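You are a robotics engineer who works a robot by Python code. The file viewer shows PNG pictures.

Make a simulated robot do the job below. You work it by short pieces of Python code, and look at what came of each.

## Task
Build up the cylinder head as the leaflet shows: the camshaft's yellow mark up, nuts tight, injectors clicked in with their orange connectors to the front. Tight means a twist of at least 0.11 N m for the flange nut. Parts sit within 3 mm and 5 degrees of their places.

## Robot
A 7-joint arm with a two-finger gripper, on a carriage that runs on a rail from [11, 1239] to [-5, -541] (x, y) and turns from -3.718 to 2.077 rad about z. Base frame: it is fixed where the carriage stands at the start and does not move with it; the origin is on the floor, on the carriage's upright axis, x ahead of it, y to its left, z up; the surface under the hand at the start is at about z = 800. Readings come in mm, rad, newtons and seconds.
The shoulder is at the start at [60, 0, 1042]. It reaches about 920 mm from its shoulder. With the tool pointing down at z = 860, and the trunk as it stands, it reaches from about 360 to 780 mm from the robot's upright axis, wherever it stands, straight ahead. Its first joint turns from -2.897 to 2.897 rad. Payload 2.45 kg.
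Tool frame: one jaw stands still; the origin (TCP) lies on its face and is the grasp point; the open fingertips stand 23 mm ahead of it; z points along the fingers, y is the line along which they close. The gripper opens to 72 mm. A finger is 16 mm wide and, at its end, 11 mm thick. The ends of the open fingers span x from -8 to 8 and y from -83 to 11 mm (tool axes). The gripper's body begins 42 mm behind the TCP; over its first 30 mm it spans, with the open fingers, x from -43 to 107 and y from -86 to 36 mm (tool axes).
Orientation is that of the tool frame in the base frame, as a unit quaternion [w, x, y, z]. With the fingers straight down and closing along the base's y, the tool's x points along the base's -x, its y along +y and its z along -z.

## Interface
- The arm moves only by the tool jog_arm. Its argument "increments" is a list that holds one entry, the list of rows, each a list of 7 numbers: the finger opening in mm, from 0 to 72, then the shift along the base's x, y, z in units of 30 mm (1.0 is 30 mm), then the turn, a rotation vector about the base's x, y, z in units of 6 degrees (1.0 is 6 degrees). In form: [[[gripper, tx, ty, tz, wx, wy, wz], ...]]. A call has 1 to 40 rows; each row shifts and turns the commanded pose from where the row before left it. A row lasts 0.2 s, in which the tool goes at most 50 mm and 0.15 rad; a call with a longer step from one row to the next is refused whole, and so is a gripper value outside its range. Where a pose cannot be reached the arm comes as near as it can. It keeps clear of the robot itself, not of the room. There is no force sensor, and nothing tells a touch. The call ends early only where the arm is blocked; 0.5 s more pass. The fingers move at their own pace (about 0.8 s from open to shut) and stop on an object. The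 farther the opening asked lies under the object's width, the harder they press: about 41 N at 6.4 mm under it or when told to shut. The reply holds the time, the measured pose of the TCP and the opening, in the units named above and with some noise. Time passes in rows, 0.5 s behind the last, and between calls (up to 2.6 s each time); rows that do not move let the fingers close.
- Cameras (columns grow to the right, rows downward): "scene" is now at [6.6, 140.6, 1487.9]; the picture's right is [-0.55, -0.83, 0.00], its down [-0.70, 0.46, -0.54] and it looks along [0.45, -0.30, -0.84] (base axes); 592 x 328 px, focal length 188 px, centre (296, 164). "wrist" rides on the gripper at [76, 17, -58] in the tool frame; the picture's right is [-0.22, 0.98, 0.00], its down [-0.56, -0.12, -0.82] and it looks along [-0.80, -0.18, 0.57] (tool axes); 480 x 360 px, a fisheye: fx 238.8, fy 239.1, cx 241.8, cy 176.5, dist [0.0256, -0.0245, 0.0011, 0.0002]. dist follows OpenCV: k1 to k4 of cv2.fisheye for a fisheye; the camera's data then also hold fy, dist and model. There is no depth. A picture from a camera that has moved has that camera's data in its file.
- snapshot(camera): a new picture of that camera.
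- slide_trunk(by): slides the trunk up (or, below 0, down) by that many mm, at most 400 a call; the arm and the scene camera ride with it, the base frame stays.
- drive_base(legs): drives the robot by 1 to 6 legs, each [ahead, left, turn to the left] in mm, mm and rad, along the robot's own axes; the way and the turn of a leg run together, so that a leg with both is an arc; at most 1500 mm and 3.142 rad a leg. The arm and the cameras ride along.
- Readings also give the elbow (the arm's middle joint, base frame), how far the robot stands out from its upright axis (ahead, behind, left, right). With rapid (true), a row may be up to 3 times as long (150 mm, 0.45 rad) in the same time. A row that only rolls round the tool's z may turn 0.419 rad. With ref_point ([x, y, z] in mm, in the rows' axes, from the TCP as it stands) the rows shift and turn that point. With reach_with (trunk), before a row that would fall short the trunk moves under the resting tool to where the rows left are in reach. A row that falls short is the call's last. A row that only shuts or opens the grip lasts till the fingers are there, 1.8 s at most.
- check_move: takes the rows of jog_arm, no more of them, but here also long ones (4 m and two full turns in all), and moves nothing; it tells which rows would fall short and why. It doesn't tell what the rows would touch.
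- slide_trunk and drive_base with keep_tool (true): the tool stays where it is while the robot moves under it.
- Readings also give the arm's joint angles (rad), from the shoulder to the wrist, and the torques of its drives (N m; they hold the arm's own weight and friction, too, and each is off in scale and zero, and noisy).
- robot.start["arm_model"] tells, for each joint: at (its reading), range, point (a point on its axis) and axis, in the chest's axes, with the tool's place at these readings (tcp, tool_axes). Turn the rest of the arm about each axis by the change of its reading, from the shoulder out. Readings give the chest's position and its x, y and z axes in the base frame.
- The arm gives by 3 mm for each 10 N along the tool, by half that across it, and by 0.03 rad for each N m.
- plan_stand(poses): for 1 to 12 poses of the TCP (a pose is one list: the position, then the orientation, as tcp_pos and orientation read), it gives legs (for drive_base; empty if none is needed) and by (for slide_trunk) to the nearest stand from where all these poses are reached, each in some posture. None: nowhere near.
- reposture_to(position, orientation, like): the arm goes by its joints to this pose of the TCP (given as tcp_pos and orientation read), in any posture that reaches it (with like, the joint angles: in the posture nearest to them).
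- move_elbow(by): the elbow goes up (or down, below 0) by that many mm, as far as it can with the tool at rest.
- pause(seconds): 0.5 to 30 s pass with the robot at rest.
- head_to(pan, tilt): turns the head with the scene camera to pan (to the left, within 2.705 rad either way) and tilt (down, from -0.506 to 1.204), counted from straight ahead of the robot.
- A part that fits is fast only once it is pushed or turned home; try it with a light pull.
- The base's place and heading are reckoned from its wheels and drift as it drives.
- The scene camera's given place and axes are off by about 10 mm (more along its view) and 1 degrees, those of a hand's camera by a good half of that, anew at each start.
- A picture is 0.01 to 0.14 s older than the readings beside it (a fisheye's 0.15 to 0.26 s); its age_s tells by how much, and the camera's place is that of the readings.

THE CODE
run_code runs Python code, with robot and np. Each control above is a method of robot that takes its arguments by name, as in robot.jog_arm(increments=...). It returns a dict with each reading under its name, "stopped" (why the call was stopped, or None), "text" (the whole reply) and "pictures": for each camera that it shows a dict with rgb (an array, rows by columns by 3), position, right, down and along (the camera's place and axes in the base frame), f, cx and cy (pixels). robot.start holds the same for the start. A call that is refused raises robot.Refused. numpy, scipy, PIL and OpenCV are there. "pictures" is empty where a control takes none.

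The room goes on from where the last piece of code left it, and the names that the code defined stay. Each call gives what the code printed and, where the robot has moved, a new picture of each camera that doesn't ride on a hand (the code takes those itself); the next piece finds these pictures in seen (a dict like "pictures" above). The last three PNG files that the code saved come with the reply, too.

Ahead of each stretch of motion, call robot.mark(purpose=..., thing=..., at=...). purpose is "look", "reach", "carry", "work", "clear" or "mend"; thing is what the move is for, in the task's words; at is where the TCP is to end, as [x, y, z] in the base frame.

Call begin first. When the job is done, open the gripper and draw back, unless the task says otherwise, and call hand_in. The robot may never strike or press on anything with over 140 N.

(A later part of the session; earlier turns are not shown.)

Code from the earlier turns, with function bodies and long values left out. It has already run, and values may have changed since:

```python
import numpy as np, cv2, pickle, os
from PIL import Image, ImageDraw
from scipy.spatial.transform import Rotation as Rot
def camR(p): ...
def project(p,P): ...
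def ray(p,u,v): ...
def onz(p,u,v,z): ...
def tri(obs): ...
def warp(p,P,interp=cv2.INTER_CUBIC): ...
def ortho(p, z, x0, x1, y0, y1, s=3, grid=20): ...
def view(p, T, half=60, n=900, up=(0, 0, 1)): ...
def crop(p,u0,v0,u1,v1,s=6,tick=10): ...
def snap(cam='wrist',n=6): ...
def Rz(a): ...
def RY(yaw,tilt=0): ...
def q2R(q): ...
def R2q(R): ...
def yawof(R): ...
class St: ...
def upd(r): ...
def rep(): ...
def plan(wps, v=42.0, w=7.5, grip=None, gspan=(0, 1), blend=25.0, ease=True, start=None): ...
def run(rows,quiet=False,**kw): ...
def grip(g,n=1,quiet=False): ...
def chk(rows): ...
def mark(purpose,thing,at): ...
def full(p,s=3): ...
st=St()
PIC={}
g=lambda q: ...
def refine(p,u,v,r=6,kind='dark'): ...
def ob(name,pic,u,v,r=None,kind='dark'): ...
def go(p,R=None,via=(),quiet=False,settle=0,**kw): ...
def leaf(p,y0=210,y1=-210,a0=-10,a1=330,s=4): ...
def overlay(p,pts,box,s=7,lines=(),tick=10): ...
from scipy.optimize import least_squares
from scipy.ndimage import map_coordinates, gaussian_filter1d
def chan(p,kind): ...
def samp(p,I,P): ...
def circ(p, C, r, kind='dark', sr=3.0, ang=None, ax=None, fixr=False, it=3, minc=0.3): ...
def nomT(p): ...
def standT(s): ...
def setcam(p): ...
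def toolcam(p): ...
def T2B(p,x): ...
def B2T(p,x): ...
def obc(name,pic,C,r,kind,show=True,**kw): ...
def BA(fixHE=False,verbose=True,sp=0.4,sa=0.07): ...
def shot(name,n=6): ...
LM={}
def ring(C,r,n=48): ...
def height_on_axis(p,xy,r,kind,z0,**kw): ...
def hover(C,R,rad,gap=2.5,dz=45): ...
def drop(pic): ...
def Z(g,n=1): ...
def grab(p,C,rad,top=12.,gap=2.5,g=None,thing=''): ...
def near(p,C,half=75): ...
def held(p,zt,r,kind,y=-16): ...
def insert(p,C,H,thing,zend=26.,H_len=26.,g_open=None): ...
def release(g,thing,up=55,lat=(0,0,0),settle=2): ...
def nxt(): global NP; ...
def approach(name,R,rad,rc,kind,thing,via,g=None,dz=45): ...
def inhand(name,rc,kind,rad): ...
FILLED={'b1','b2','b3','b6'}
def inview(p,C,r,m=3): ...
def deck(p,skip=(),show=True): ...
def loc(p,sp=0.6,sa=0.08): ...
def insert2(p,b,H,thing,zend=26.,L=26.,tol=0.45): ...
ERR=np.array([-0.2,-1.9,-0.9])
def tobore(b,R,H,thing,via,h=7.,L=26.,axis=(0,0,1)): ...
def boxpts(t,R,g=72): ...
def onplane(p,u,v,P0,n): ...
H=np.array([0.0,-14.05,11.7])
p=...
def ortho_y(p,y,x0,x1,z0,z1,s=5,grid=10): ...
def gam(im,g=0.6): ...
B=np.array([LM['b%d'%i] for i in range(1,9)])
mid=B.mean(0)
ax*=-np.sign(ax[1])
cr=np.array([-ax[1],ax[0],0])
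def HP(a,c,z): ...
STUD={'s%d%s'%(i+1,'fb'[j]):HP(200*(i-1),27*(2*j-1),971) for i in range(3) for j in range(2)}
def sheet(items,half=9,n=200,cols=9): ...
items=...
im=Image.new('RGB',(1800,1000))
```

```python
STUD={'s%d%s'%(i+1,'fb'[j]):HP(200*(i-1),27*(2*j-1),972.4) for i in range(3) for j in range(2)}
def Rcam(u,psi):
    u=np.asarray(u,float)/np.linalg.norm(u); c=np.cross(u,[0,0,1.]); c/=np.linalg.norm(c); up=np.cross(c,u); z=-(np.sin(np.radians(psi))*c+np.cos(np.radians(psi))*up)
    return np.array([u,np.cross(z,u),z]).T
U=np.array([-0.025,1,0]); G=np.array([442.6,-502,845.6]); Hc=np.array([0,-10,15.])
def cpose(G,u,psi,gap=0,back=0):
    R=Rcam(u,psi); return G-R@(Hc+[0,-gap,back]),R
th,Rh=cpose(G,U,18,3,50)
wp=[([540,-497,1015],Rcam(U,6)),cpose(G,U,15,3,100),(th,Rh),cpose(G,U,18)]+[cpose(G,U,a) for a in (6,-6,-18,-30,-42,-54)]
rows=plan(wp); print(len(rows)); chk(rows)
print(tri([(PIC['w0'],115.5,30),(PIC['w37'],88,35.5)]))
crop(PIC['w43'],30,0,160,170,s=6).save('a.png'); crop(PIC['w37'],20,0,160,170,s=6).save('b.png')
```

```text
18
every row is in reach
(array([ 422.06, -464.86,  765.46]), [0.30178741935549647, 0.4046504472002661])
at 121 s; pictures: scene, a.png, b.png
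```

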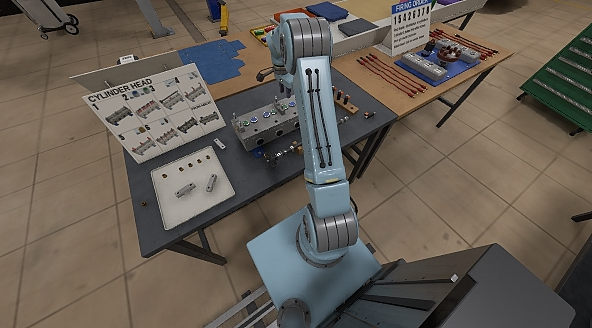

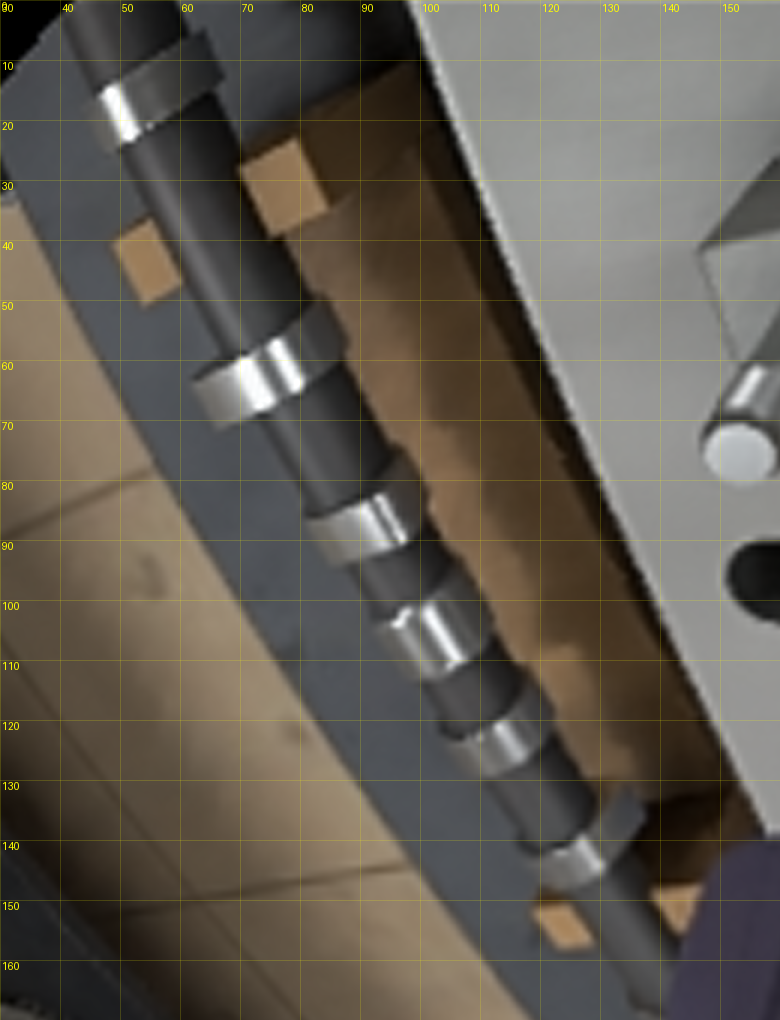

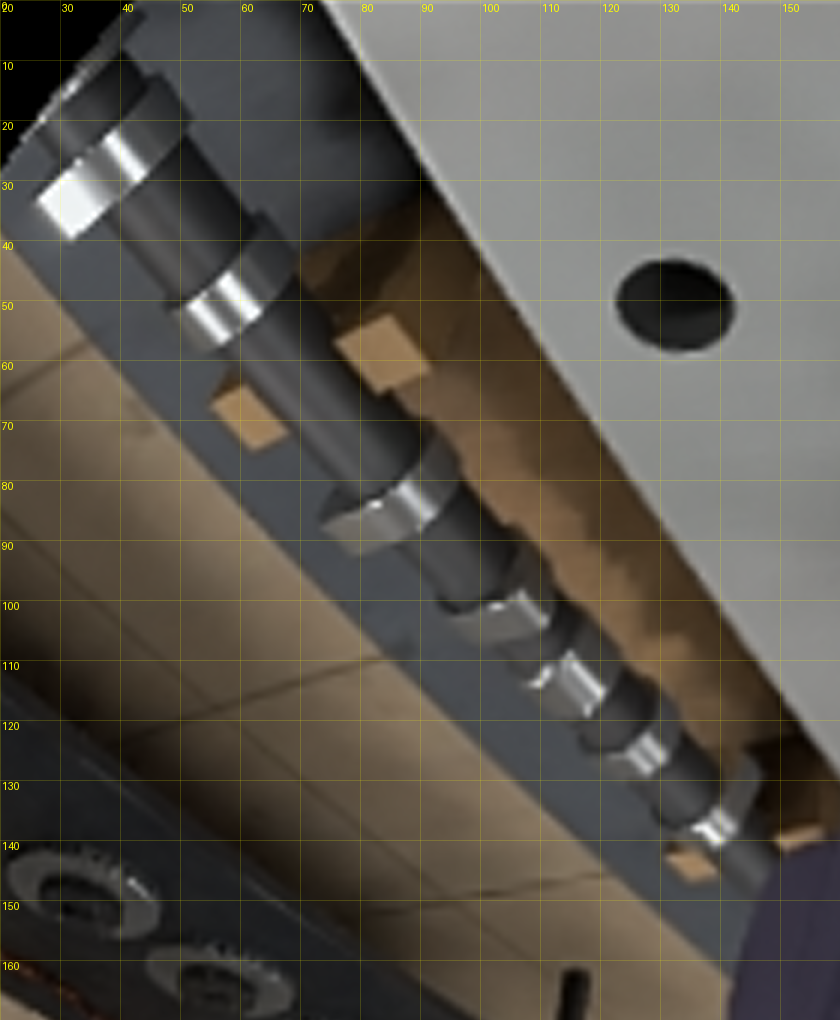

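```python
th,Rh=cpose(G,U,18,3,42)
mark('reach','camshaft',th)
rows=plan([([540,-497,1015],Rcam(U,6)),cpose(G,U,15,3,100),(th-ERR,Rh)],grip=34,v=[42,42,28]); run(rows+Z(34,2))
p=shot(nxt()); full(p,3).save('a.png')
def camlines(G,u,r=10,s0=-250,s1=190,p=None):
    u=u/np.linalg.norm(u); d=p['position']-G; d-=u*(d@u); D=np.linalg.norm(d); d/=D; e=np.cross(u,d); a=r/D
    return [G+np.linspace(s0,s1,60)[:,None]*u+r*(a*d+sg*np.sqrt(1-a*a)*e) for sg in(-1,1)]
def ringu(C,u,r,n=48):
    u=u/np.linalg.norm(u); c=np.cross(u,[0,0,1.]); c/=np.linalg.norm(c); up=np.cross(c,u); a=np.linspace(0,2*np.pi,n)
    return C+r*(np.cos(a)[:,None]*c+np.sin(a)[:,None]*up)
J=G-50*U/np.linalg.norm(U)
def camover(p,J,u,box=(130,0,330,230),s=6):
    u=u/np.linalg.norm(u)
    return overlay(p,[],box,s=s,lines=camlines(J,u,p=p,s0=-200,s1=200)+[ringu(J+u*(a+b),u,12) for a in (69,31,131,-31) for b in (-6,6)]+[ringu(J+u*b,u,12) for b in (-9,9)],tick=0)
camover(p,J,U).save('b.png')
```

```text
t 123.3 pos [ 472.2 -501.3  895.6] err [-0.57 -1.95 -1.09] yaw -88.8 rerr [-0.05 -0.18 -0.19] w 33.9 
  q [ 0.38  0.74 -0.05  1.81 -0.41  1.02  0.95] tau [  0.22 -23.64  -0.19  -5.33  -0.15   0.38   0.03] stop None
at 123 s; pictures: scene, a.png, b.png
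```

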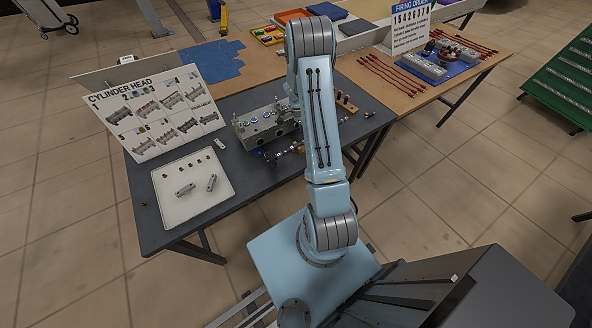

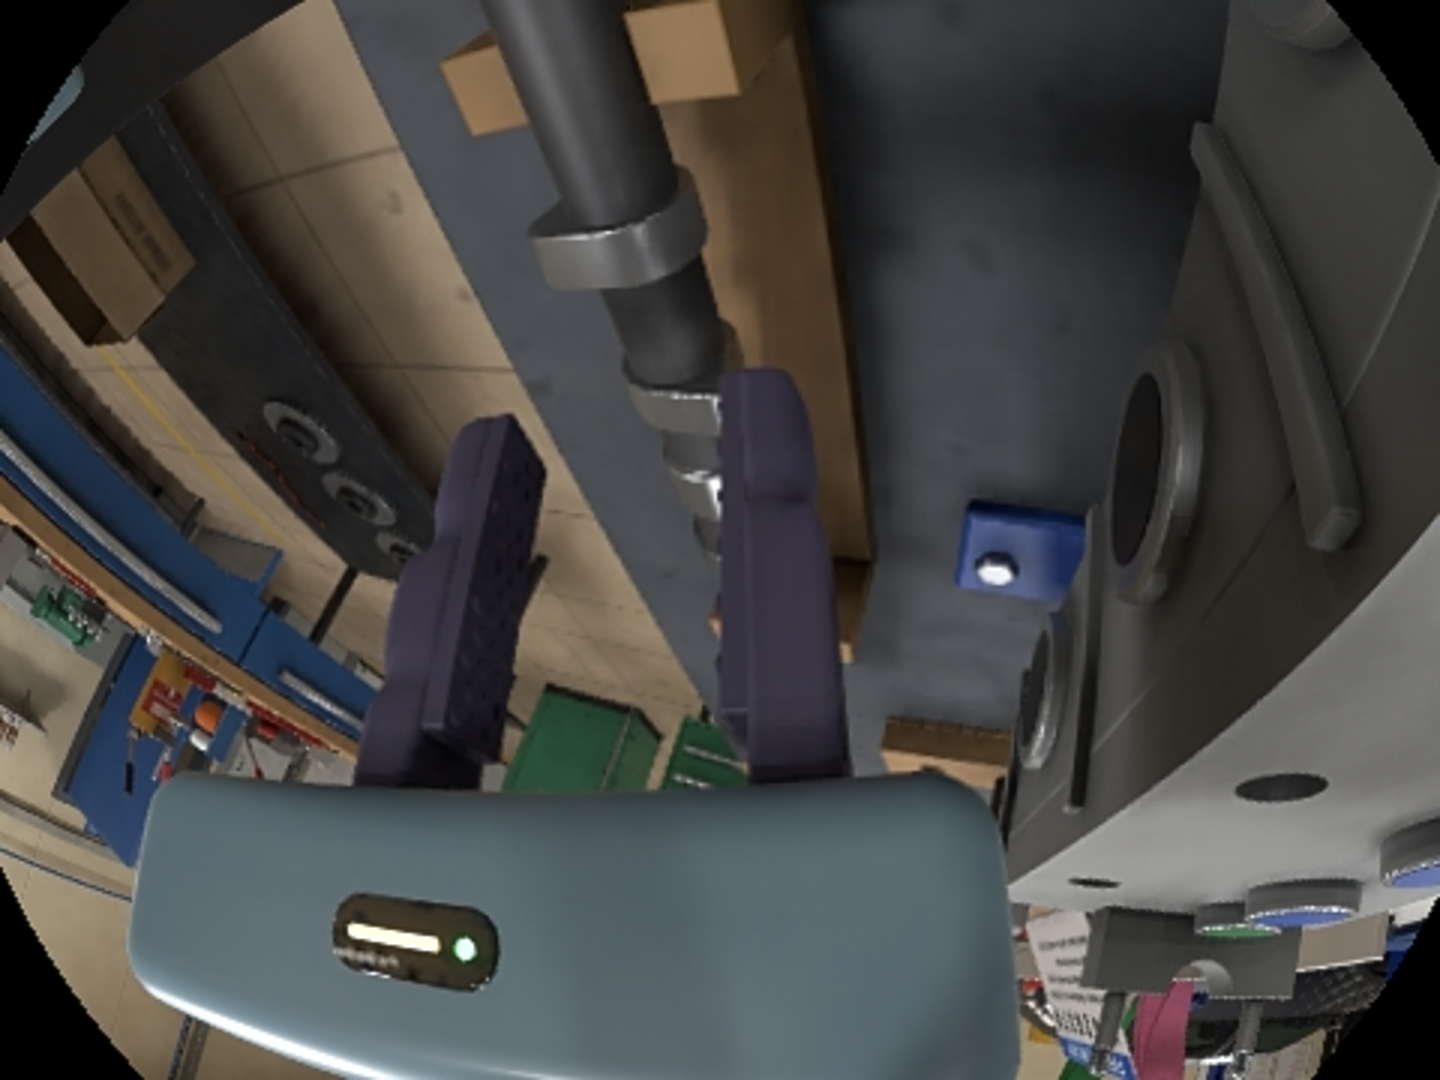

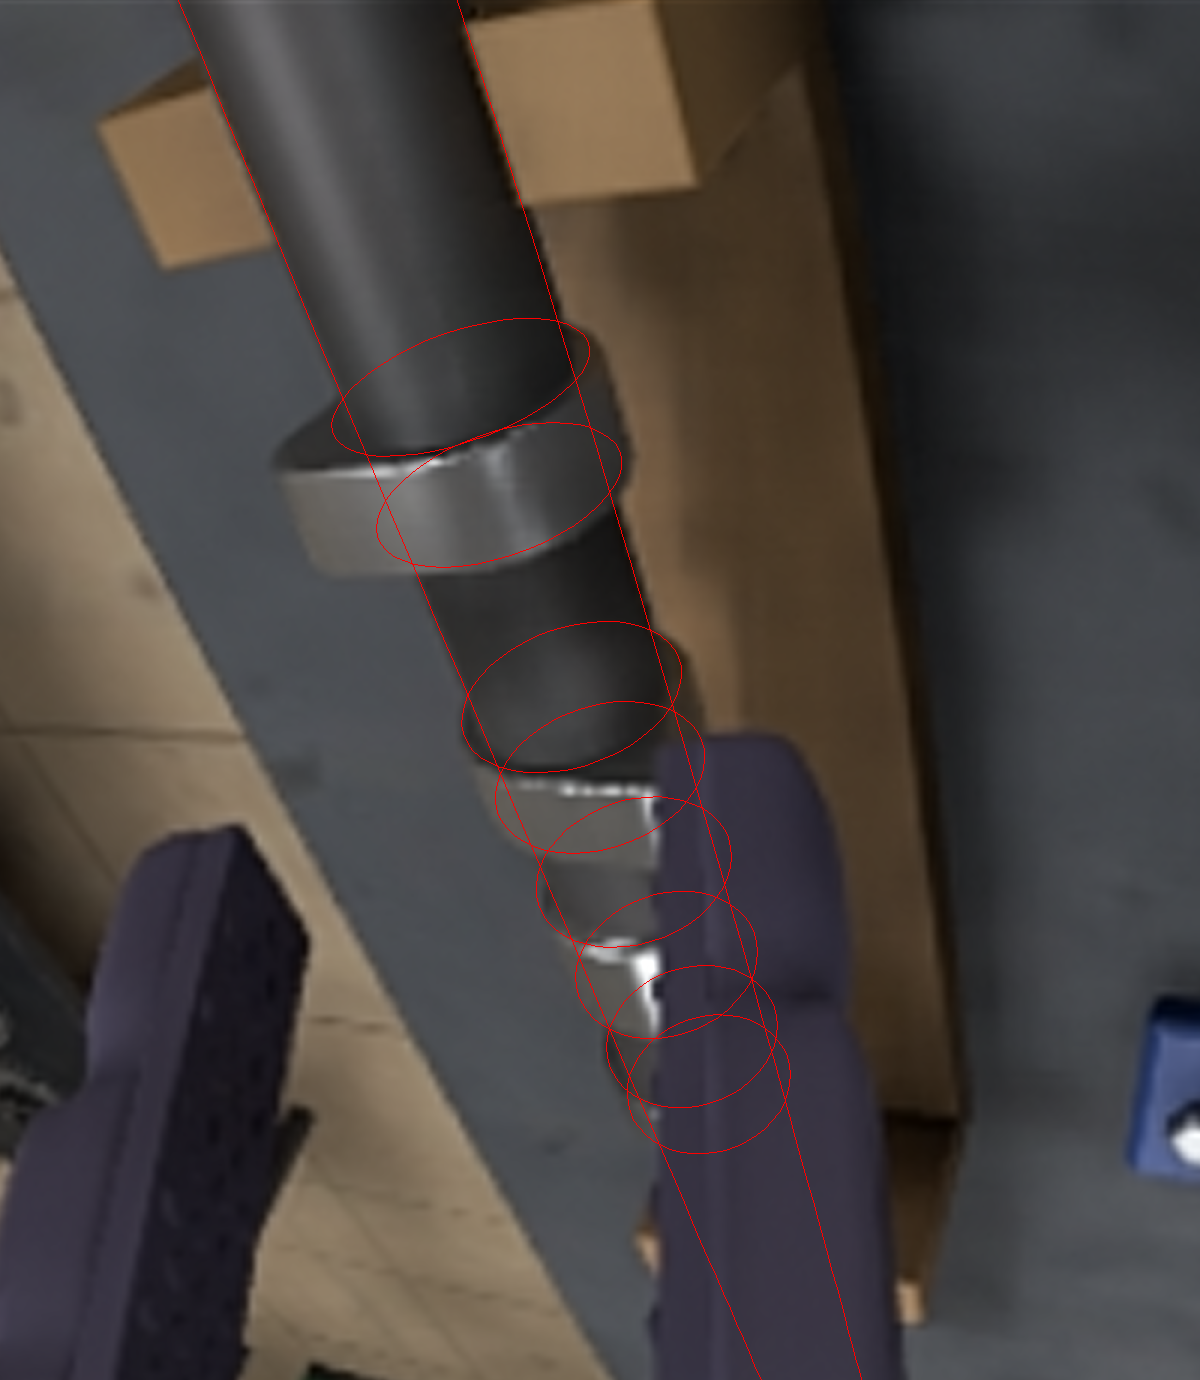

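```python
Xt,r=tri([(p,246.3,30.8),(PIC['w43'],85,33.7),(PIC['w37'],91.7,60.7)]); print(Xt,r)
print('foot',onplane(p,263.5,10.5,Xt,np.array([0,1.,0])),onplane(p,263.5,10.5,Xt,np.array([1.,0,0])))
def shaft_edges(p,J,u,ss,r=10,sr=2.):
    u=u/np.linalg.norm(u); d=p['position']-J; d-=u*(d@u); D=np.linalg.norm(d); d/=D; e=np.cross(u,d); a=r/D; out=[]
    im=np.asarray(p['rgb'],float); I=np.log(im.mean(-1)+8)+2*(im[...,2]-im[...,0])/(im.sum(-1)+20)
    for s,sg in ss:
        n=a*d+sg*np.sqrt(1-a*a)*e; t=np.linspace(r-sr,r+sr,41); P=J+np.linspace(s-2,s+2,5)[:,None,None]*u+t[None,:,None]*n
        val,uv=samp(p,I,P)
        if uv[...,1].min()<1 or uv[...,0].min()<1: continue
        gr=abs(gaussian_filter1d(val.mean(0),1.5,order=1)); j=gr[2:-2].argmax()+2
        if gr[j]>0.012: out.append(ray(p,*uv[2,j]))
    return out
def fitshaft(J,u,sets,r=10.,free_r=True):
    u=u/np.linalg.norm(u); c=np.cross(u,[0,0,1.]); c/=np.linalg.norm(c); up=np.cross(c,u)
    R=[(q['position'],d) for q,ss in sets for d in shaft_edges(q,J,u,ss)]
    def mk(x): v=u+x[2]/100*c+x[3]/100*up; return J+x[0]*c+x[1]*up,v/np.linalg.norm(v)
    def f(x):
        A,v=mk(x); return np.array([abs((o-A)@np.cross(d,v))/np.linalg.norm(np.cross(d,v))-(r+x[4]) for o,d in R]+[x[4]*(0.3 if free_r else 10),x[2]*0.1,x[3]*0.1,x[0]*0.02,x[1]*0.02])
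    so=least_squares(f,np.zeros(5),loss='cauchy',f_scale=0.2); print('n',len(R),so.x,'res',np.median(abs(so.fun))); return mk(so.x)
both=lambda L:[(s,g) for s in L for g in(-1,1)]
sets=[(p,both([118,110,102,94,86,56,50])),(PIC['w43'],both([115,84,50,-50,-85])),(PIC['w37'],both([150,115,84,50])),(PIC['w33'],both([-50,-82,-116,-150])),(PIC['w0'],both([150,115,84,50,-84,-116]))]
J,U=fitshaft(J,U,sets); print(J,U)
```

```text
[ 468.04 -458.66  846.02] [2.109228030769051, 0.567064819143638, 0.6092153590629464]
foot [ 469.54 -458.66  818.02] [ 468.04 -460.25  812.72]
n 45 [ 0.31 -0.05  0.04  0.39  0.24] res 0.1094246807317445
[ 444.16 -551.98  845.55] [-0.02  1.    0.  ]
at 123 s; pictures: none, as the robot has not moved
```

```python
print(onz(p,268,2,800.3),onz(p,291,183,800.3))
U[2]=0; U/=np.linalg.norm(U); G=J+50*U; Hc=np.array([0,-10.1,15.]); e=p['T'][0]-st.cp; print(G,U,e)
t1,R1=cpose(G,U,18,2.5,14); t2,_=cpose(G,U,18,0.5,0)
mark('reach','camshaft',t2)
run(plan([(t1-e,R1),(cpose(G,U,18,1.8,3)[0]-e,R1),(t2-e,R1)],v=[20,10,4])+Z(34)); tauA=st.tau.copy()
run(Z(0,2)); tauB=st.tau.copy(); pA=shot(nxt())
mark('work','camshaft',st.pos+[0,0,3])
go(st.cp+[0,0,6],v=4,ease=False,settle=2); print(st.tau-tauA)
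p=shot(nxt()); 
im=Image.new('RGB',(1600,920)); im.paste(camover(pA,J,U,s=4),(0,0)); im.paste(camover(p,J,U,s=4),(800,0)); im.save('a.png')
print(pA['T'][0],p['T'][0])
```

```text
[ 468.2 -458.4  800.3] [ 472.05 -655.18  800.3 ]
[ 442.94 -501.99  845.55] [-0.02  1.    0.  ] [ 0.23 -2.31 -1.29]
t 124.5 pos [ 457.7 -500.   856.4] err [ 0.28 -0.68 -1.43] yaw -88.8 rerr [-0.05 -0.18 -0.17] w 33.9 
  q [ 0.39  0.8  -0.06  1.87 -0.37  0.89  0.99] tau [ -0.28 -23.73  -0.19  -4.89  -0.25   0.52   0.  ] stop None
t 125.5 pos [ 457.5 -500.   856.6] err [ 0.08 -0.68 -1.23] yaw -88.8 rerr [-0.05 -0.18 -0.17] w 20.4 
  q [ 0.39  0.8  -0.06  1.87 -0.37  0.89  0.99] tau [ -0.9  -23.2   -0.38  -5.02  -0.25   0.14   0.16] stop None
t 126.4 pos [ 458.2 -501.4  857.1] err [ 0.78 -2.08 -6.73] yaw -88.8 rerr [-0.21 -0.34 -0.14] w 20.4 
  q [ 0.38  0.79 -0.06  1.87 -0.37  0.89  1.  ] tau [  0.61 -29.87  -0.66  -6.74  -0.5    1.4   -0.15] stop None
[ 0.89 -6.14 -0.47 -1.85 -0.25  0.88 -0.15]
[ 457.7  -500.72  856.46] [ 457.77 -501.5   857.64]
at 126 s; pictures: scene, a.png
```

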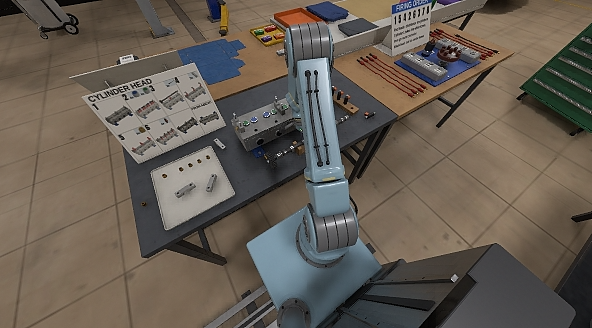

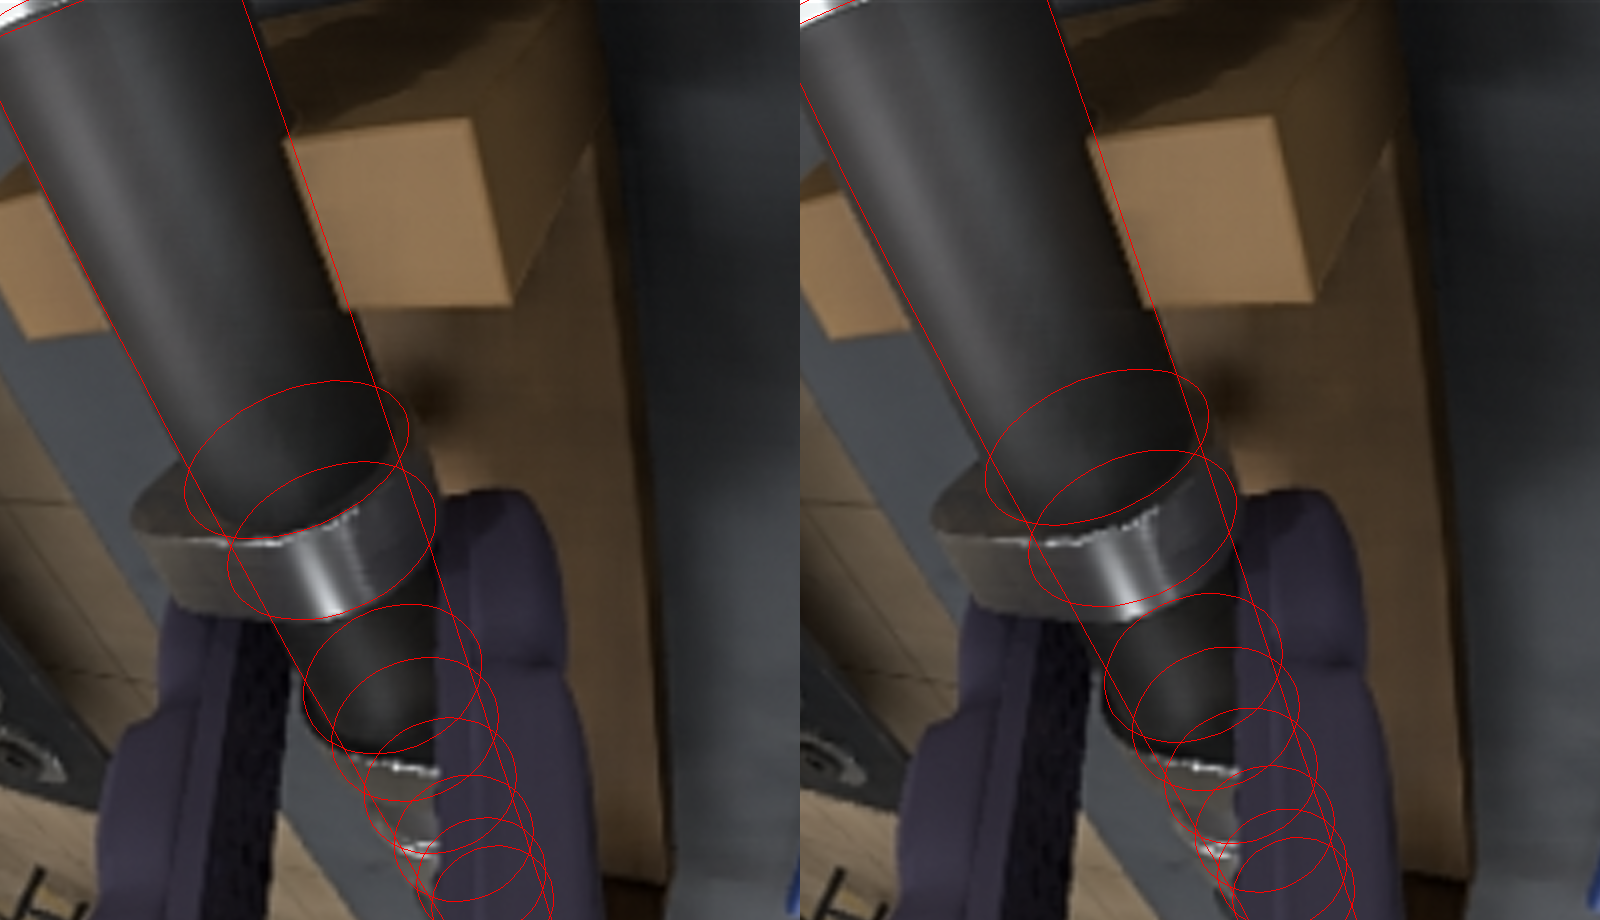

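```python
AM=robot.start['arm_model']
def fk(q):
    R=np.eye(3); t=np.zeros(3); axs=[]; pts=[]
    for i in range(7):
        a=R@np.array(AM['axis'][i]); a/=np.linalg.norm(a); pt=R@np.array(AM['point'][i])+t; axs.append(a); pts.append(pt)
        Ri=Rot.from_rotvec(a*(q[i]-AM['at'][i])).as_matrix(); R=Ri@R; t=Ri@(t-pt)+pt
    tcp=R@np.array(AM['tcp'])+t; return tcp,np.array(axs),np.array(pts)
def jac(q,off=np.zeros(3)):
    tcp,A,P=fk(q); return np.hstack([np.cross(A,(tcp+off-P)/1000),A])
def wrench(dtau,off=np.zeros(3),prior=(30,30,30,3,3,3)):
    # wrench that the arm exerts, at TCP+off
    Jm=jac(st.q,off); sg=np.array([.4,.5,.3,.35,.1,.12,.06]); A=np.vstack([Jm/sg[:,None],np.diag(1/np.array(prior,float))]); b=np.concatenate([dtau/sg,np.zeros(6)])
    return np.linalg.lstsq(A,b,rcond=None)[0]
off=G-pA['T'][0]
print(wrench(st.tau-tauA,off))
go(st.cp+[0,0,4],v=4,ease=False,settle=2); print(st.tau-tauA,wrench(st.tau-tauA,off),wrench(st.tau-tauA,off,(2,2,30,3,.1,.1)))
p=shot(nxt()); 
Jt=B2T(pA,J); Ut=pA['T'][1].T@U
im=Image.new('RGB',(1600,920)); im.paste(camover(toolcam(pA),Jt,Ut,s=4),(0,0)); im.paste(camover(toolcam(p),Jt,Ut,s=4),(800,0)); im.save('a.png')
print(pA['T'][0],p['T'][0])
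```

```text
[ 0.61 -1.62 14.6   0.6   0.25 -0.04]
t 127.1 pos [ 457.  -501.5  860.9] err [-0.42 -2.18 -6.93] yaw -88.8 rerr [ 0.04 -0.42 -0.18] w 20.4 
  q [ 0.39  0.78 -0.06  1.87 -0.37  0.9   0.99] tau [ -0.02 -29.94  -0.67  -6.97  -0.39   1.3    0.  ] stop None
[ 0.26 -6.21 -0.48 -2.08 -0.14  0.78  0.  ] [ 1.1  -0.84 14.34  0.31  0.19 -0.1 ] [ 0.32 -0.37 14.6   0.2   0.01 -0.05]
[ 457.7  -500.72  856.46] [ 457.2  -501.22  861.25]
at 127 s; pictures: scene, a.png
```

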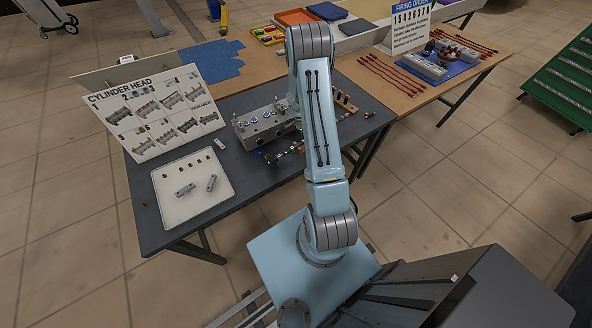

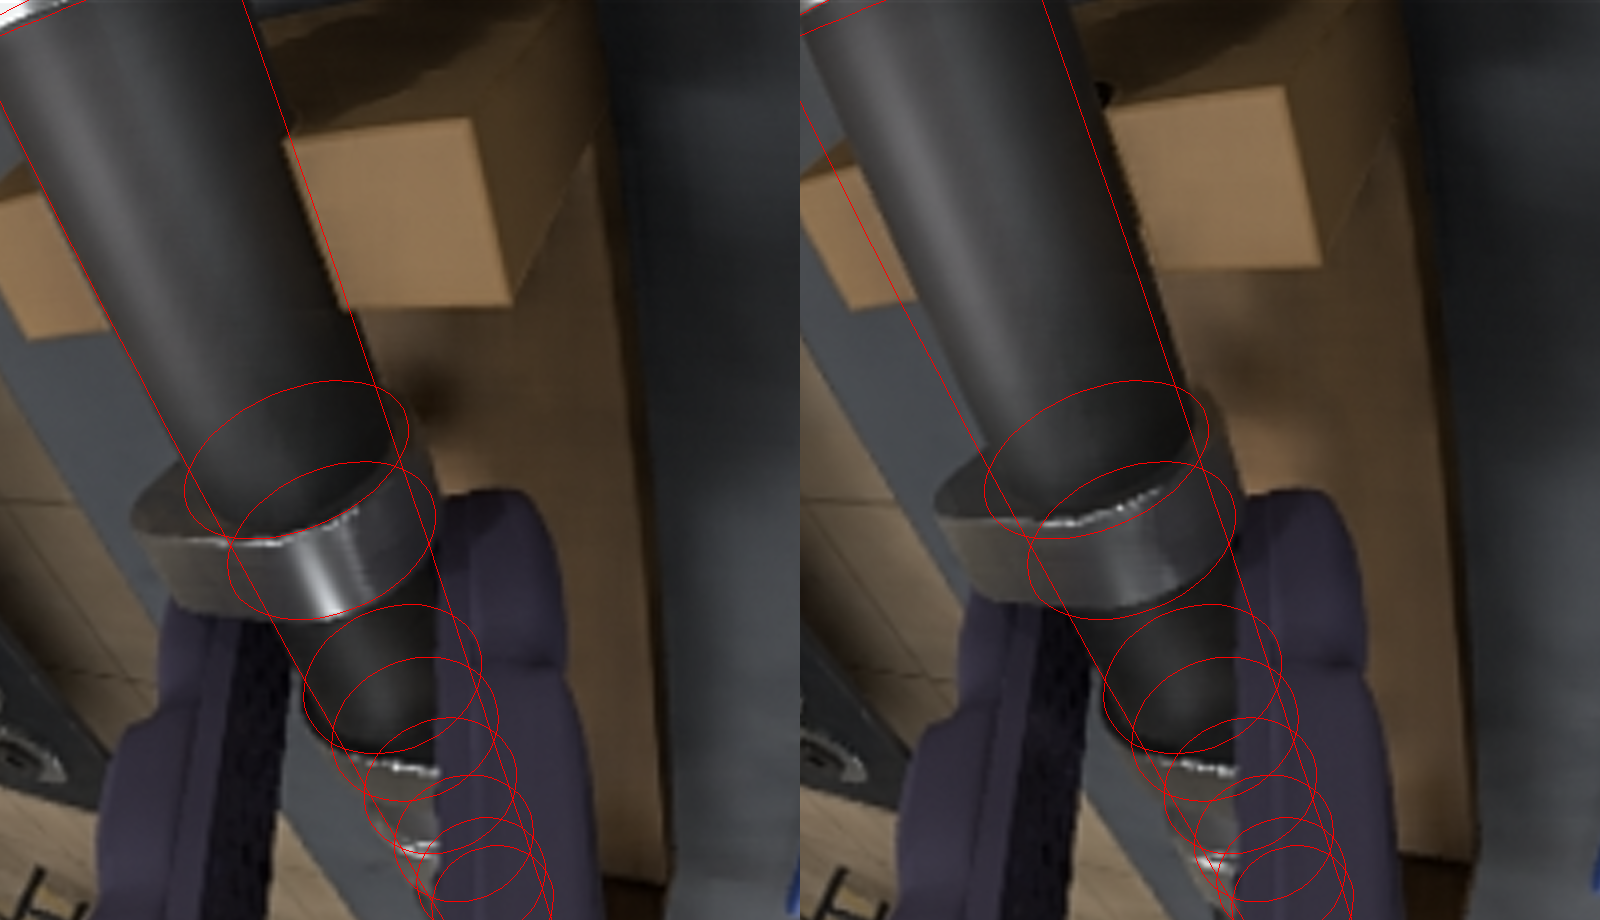

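```python
def fitheld(q,J0,U0,ss,r=10.2,sr=2.5,it=3):
    for _ in range(it):
        J0,U0=fitshaft(J0,U0,[(q,ss)],r=r,free_r=False)
    return J0,U0
ss=both([122,118,114,110,106,102,98,94,90,86,82])
for q in ['w45','w46','w47']:
    q=PIC[q]; U0=U+[0,0,-0.05 if q['name']=='w47' else 0]; J0=G+(q['T'][0]-pA['T'][0])-50*U0
    A,v=fitheld(q,J0,U0,ss); print(q['name'],A+50*v,A+108*v,np.degrees(np.arcsin(v[2])),v)
S=snap('scene',8); u,v=project(S,[440,-400,845]); crop(S,u-40,v-30,u+50,v+30,s=12,tick=0).save('b.png')
camover(p,G+[0,0,4.8]-50*(U+[0,0,-0.06]),U+[0,0,-0.06],s=5).save('a.png')
```

```text
n 20 [-2.53 -2.34 -0.2  -0.3  -0.  ] res 0.025095495899904563
n 20 [-0.13 -0.13  0.1   0.08 -0.  ] res 0.0137571492098445
n 20 [ 0.    0.03  0.09  0.12 -0.  ] res 0.047853053571818904
w45 [ 440.28 -502.06  843.06] [ 438.84 -444.08  843.  ] -0.05451317474485205 [-0.02  1.   -0.  ]
n 20 [-2.11 -1.75  0.2  -0.51 -0.  ] res 0.03507000669796362
n 20 [ 0.06  0.05 -0.09 -0.08 -0.  ] res 0.008410098883746997
n 20 [ 0.08  0.05 -0.1  -0.07 -0.  ] res 0.007514945526335026
w46 [ 441.04 -502.82  844.74] [ 439.62 -444.84  844.36] -0.3786165525768355 [-0.02  1.   -0.01]
n 20 [ 0.29  0.04  0.08  0.2  -0.  ] res 0.00923753631781743
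n 20 [-0.03  0.06  0.06 -0.03 -0.  ] res 0.0063612916342545844
n 20 [ 0.02 -0.16 -0.06  0.11 -0.  ] res 0.014399681002071674
w47 [ 442.75 -502.54  850.42] [ 441.37 -444.62  847.69] -2.7014859173682626 [-0.02  1.   -0.05]
at 127 s; pictures: b.png, a.png
```

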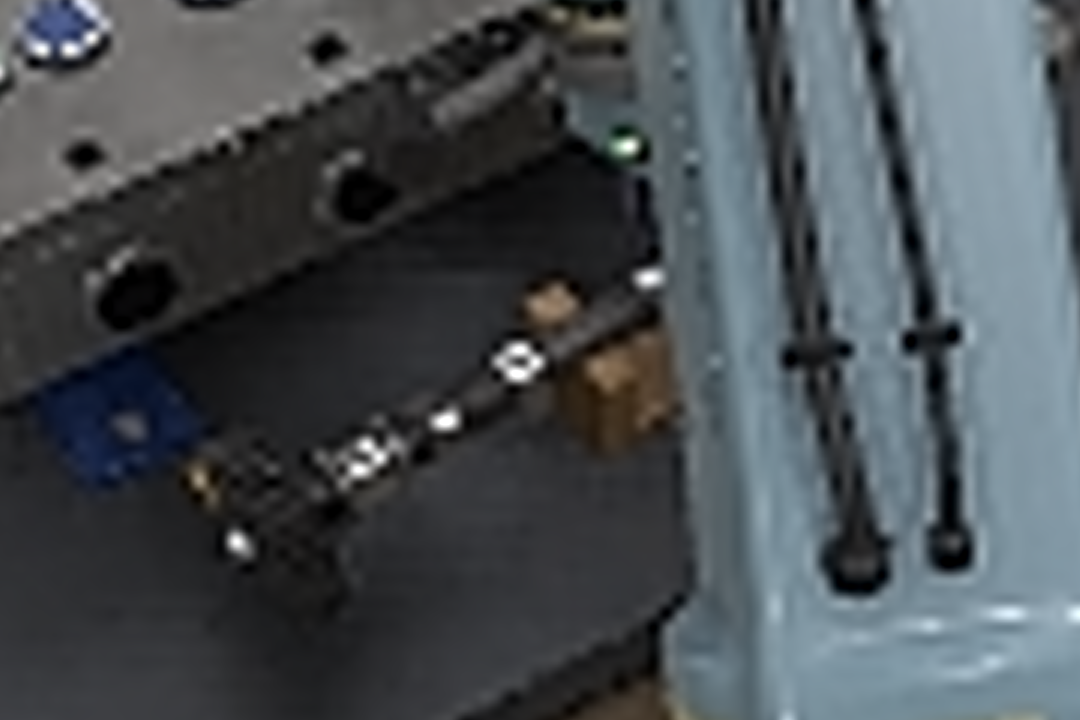

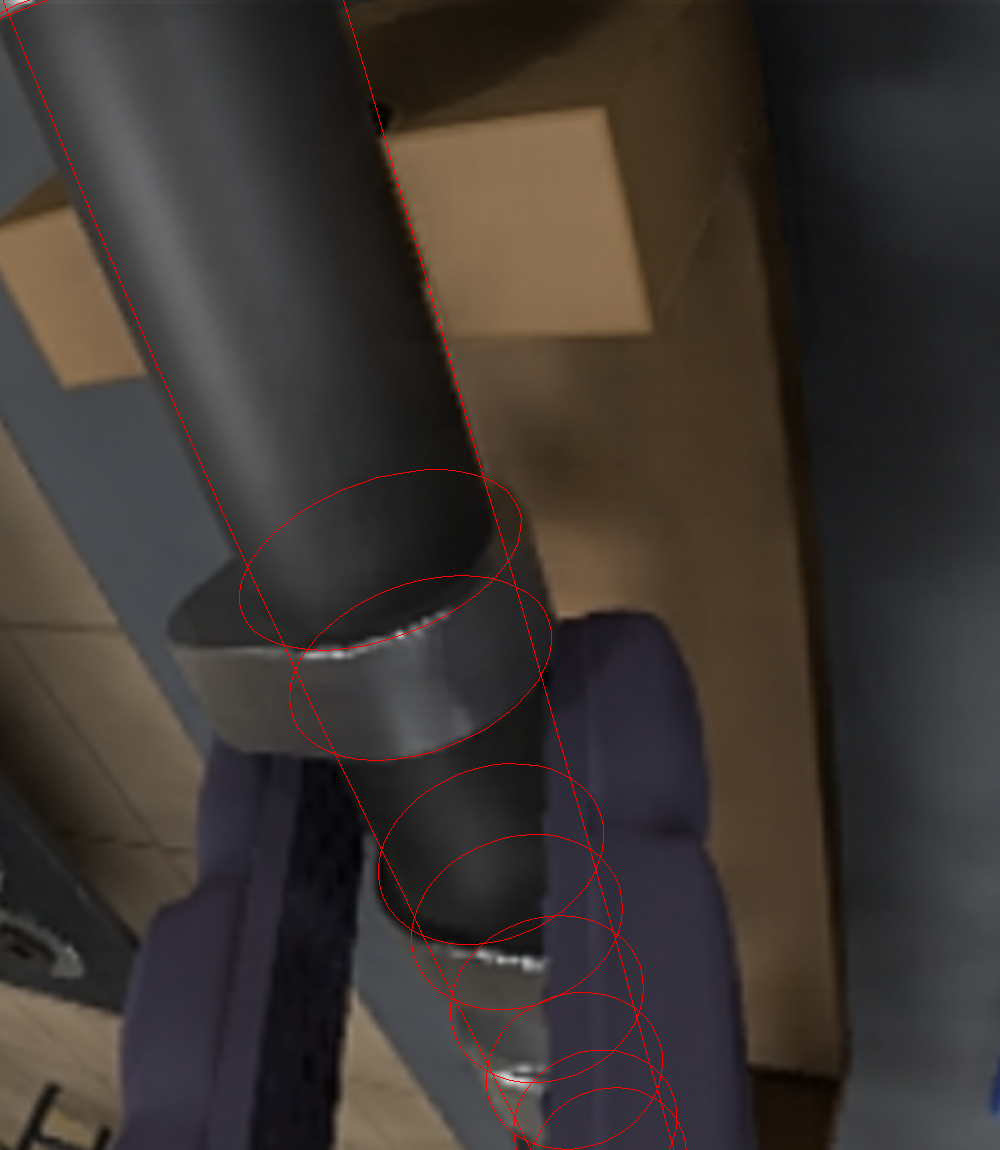

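```python
Hg=B2T(pA,G); print(Hg); cn=st.cp-[0,0,10]; Gc=cn+st.cR@Hg-12*U
def cp_at(psi,dz,gap=0,back=0):
    R=Rcam(U,psi); return Gc+[0,0,dz]-R@(Hg+[0,-gap,back]),R
mark('work','camshaft',cp_at(-54,0)[0])
rows=plan([cp_at(18,8.5),cp_at(18,1.5)],v=[6,5],ease=False)
rows+=plan([cp_at(a,2.5) for a in np.arange(12,-49,-6)]+[cp_at(-54,0.5)],w=6,start=cp_at(18,1.5))
chk(rows); run(rows+Z(0,2)); p=shot(nxt()); full(p,2).save('a.png')
G2=G-12*U; print(T2B(p,Hg),G2)
camover(p,G2-50*U,U,s=4).save('b.png')
```

```text
[ -0.94 -10.73  14.92]
every row is in reach
t 131.2 pos [ 436.9 -513.1  865.1] err [-0.24 -1.28  0.19] yaw -89.1 rerr [0.53 0.26 0.23] w 20.4 
  q [ 1.33  0.96  0.67  2.44 -0.2  -0.81  1.1 ] tau [ -0.17 -21.89   8.14  -0.67  -0.96  -1.62   0.17] stop None
[ 442.22 -514.81  847.41] [ 443.23 -513.99  845.55]
at 131 s; pictures: scene, a.png, b.png
```

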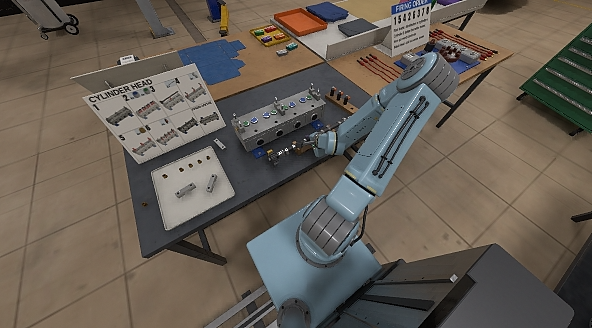

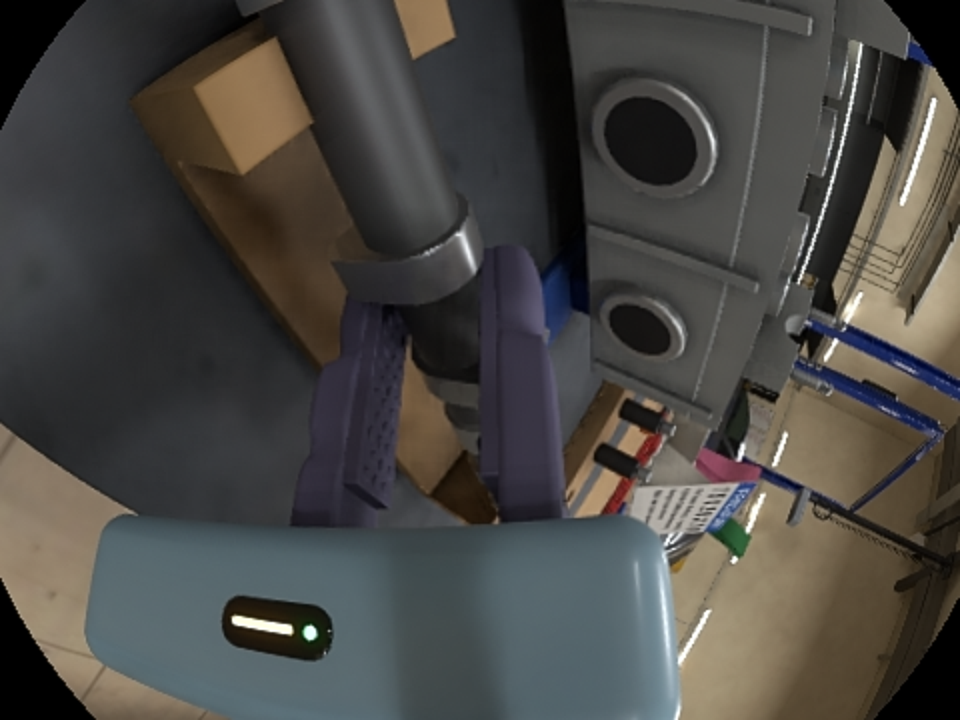

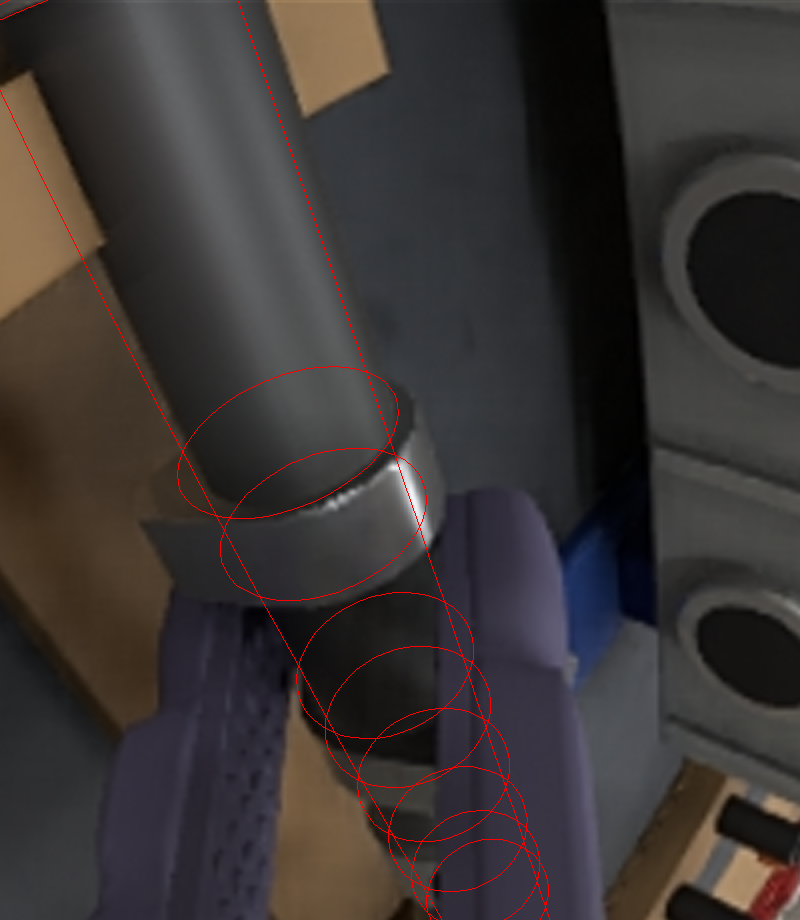

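```python
t0,Rr=cp_at(-54,-0.8)
mark('clear','camshaft',cp_at(-45,0,3,34)[0])
rows=plan([(t0,Rr)],v=3,ease=False)+Z(28); run(rows,quiet=True); rep()
Gc=Gc+0; Hc=np.array([0,-10.3,15.]); G3=G2+35*U
def cp2(psi,s,gap,back):
    t,R=cpose(G2+s*U,U,psi,gap,back); return t-ERR,R
mark('reach','camshaft',cp2(18,35,3,34)[0])
wp=[cp_at(-54,-0.8,3,3),cp_at(-52,0,4,26),cp2(-40,4,5,38),cp2(-25,12,5,42),cp2(-10,22,5,42),cp2(5,31,4,40),cp2(18,35,3,34)]
rows=plan(wp,v=[5,20,30,30,30,30,30],w=7.5,grip=34,gspan=(0.3,1)); chk(rows); run(rows+Z(34,2))
p=shot(nxt()); full(p,2).save('a.png'); J2=G2-50*U
camover(p,J2,U,s=5).save('b.png')
```

```text
t 132.0 pos [ 436.2 -512.7  862.5] err [-0.94 -0.88 -1.11] yaw -88.5 rerr [ 0.14 -0.43  0.3 ] w 27.8 
  q [ 1.33  0.97  0.67  2.44 -0.2  -0.84  1.1 ] tau [ -0.67 -17.69   4.15  -0.31  -0.22  -0.17   0.  ] stop None
every row is in reach
t 135.1 pos [ 471.4 -478.3  887.5] err [ 1.05 -1.88 -1.44] yaw -88.7 rerr [ 0.04 -0.09 -0.1 ] w 33.8 
  q [ 0.37  0.74 -0.01  1.85 -0.41  0.99  1.03] tau [  0.29 -23.3    0.28  -4.9   -0.1    0.38   0.04] stop None
at 135 s; pictures: scene, a.png, b.png
```

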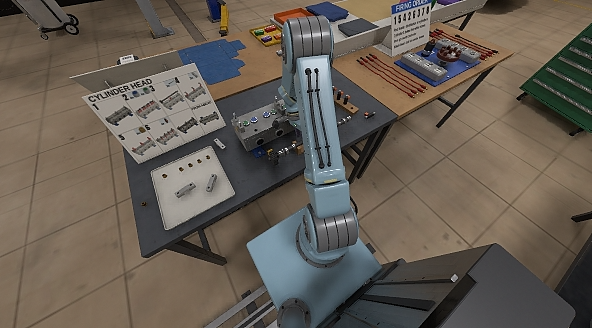

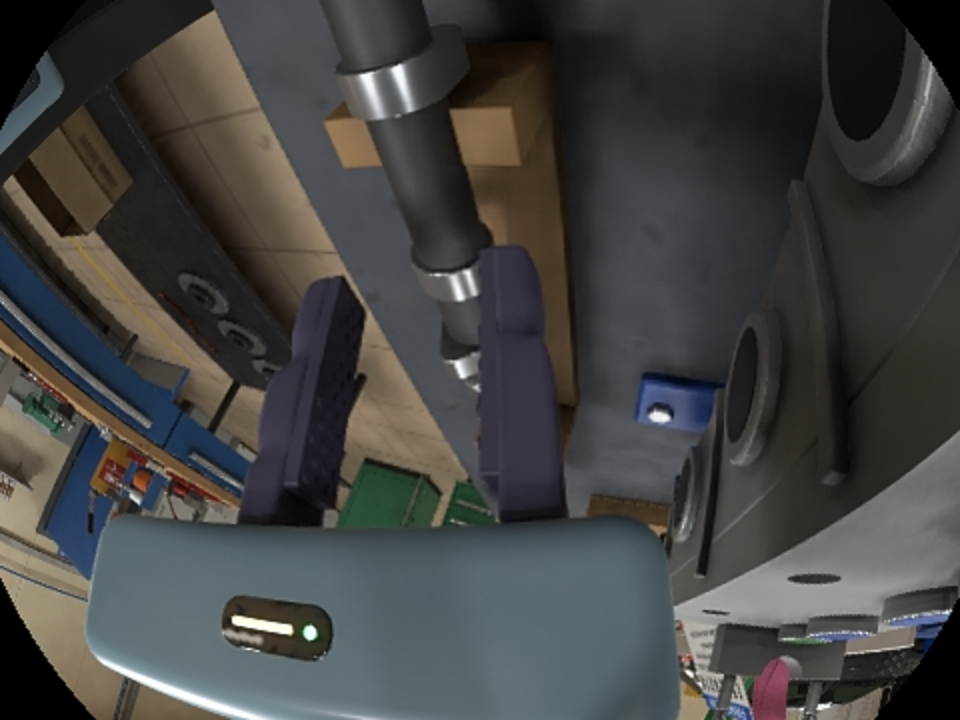

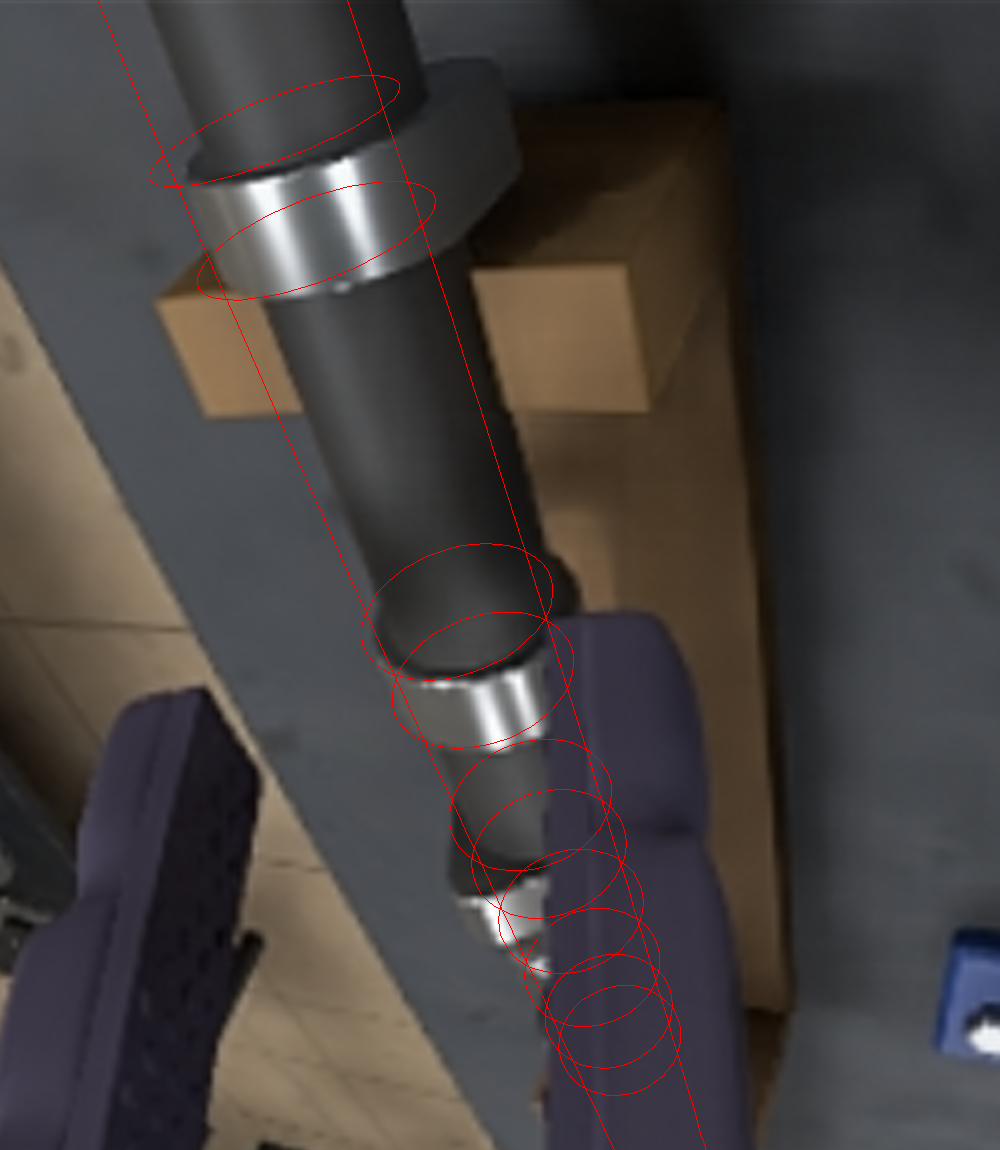

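```python
def fitshaft2(q,J0,U0,ss,r=10.2,sr=2.):
    for _ in range(3):
        R=shaft_edges(q,J0,U0,ss,r=r,sr=sr); o=q['position']; c=np.cross(U0,[0,0,1.])
        def mk(x): v=U0+x[1]/100*c; return J0+x[0]*c,v/np.linalg.norm(v)
        def f(x):
            A,v=mk(x); return np.array([abs((o-A)@np.cross(d,v))/np.linalg.norm(np.cross(d,v))-(r+x[2]) for d in R]+[x[2]*0.3])
        so=least_squares(f,np.zeros(3),loss='cauchy',f_scale=0.2); J0,U0=mk(so.x)
    print(len(R),so.x,np.median(abs(so.fun))); return J0,U0
U2=np.array([0.018,1,0]); U2/=np.linalg.norm(U2); J2=G2+[0.5,0,0]-50*U2
J2,U2=fitshaft2(p,J2,U2,both([150,146,142,118,114,108,102,96,90,84])+[(50,1),(55,1),(46,1)][:0]); print(J2,U2.round(4).tolist())
camover(p,J2,U2,s=5).save('a.png')
def facepic(q,C,u,half=24,n=400):
    u=u/np.linalg.norm(u); c=np.cross(u,[0,0,1.]); c/=np.linalg.norm(c); up=np.cross(c,u); t=(np.arange(n)+.5-n/2)/(n/2)*half
    im=gam(Image.fromarray(warp(q,C+t[None,:,None]*c-t[:,None,None]*up))); d=ImageDraw.Draw(im,'RGBA'); k=n/2/half
    for r in (10.2,12.5,19): d.ellipse([n/2-r*k,n/2-r*k,n/2+r*k,n/2+r*k],outline=(255,0,0,130))
    for a in range(0,360,15): d.line([(n/2+19*k*np.cos(np.radians(a)),n/2-19*k*np.sin(np.radians(a))),(n/2+22*k*np.cos(np.radians(a)),n/2-22*k*np.sin(np.radians(a)))],fill=(255,255,0,200))
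    d.text((2,2),q['name'],fill=(255,255,0)); return im
im=Image.new('RGB',(1600,800))
for i,(q,JJ,UU,s) in enumerate([('w44',J,U,75),('w45',J,U,75),('w44',J,U,37),('w45',J,U,37),('w49',J2,U2,137),('w49',J2,U2,75),('w49',J2,U2,37),('w48',J2,U2,75)]):
    im.paste(facepic(PIC[q],JJ+s*UU,UU),(400*(i%4),400*(i//4)))
im.save('b.png')
S=snap('scene',12); u,v=project(S,[440,-330,845]); crop(S,u-20,v-18,u+25,v+18,s=24,tick=0).save('c.png')
```

```text
17 [ 0.03  0.04 -0.14] 0.09474775015376746
[ 444.63 -564.01  845.55] [0.0056, 1.0, 0.0]
at 135 s; pictures: a.png, b.png, c.png
```

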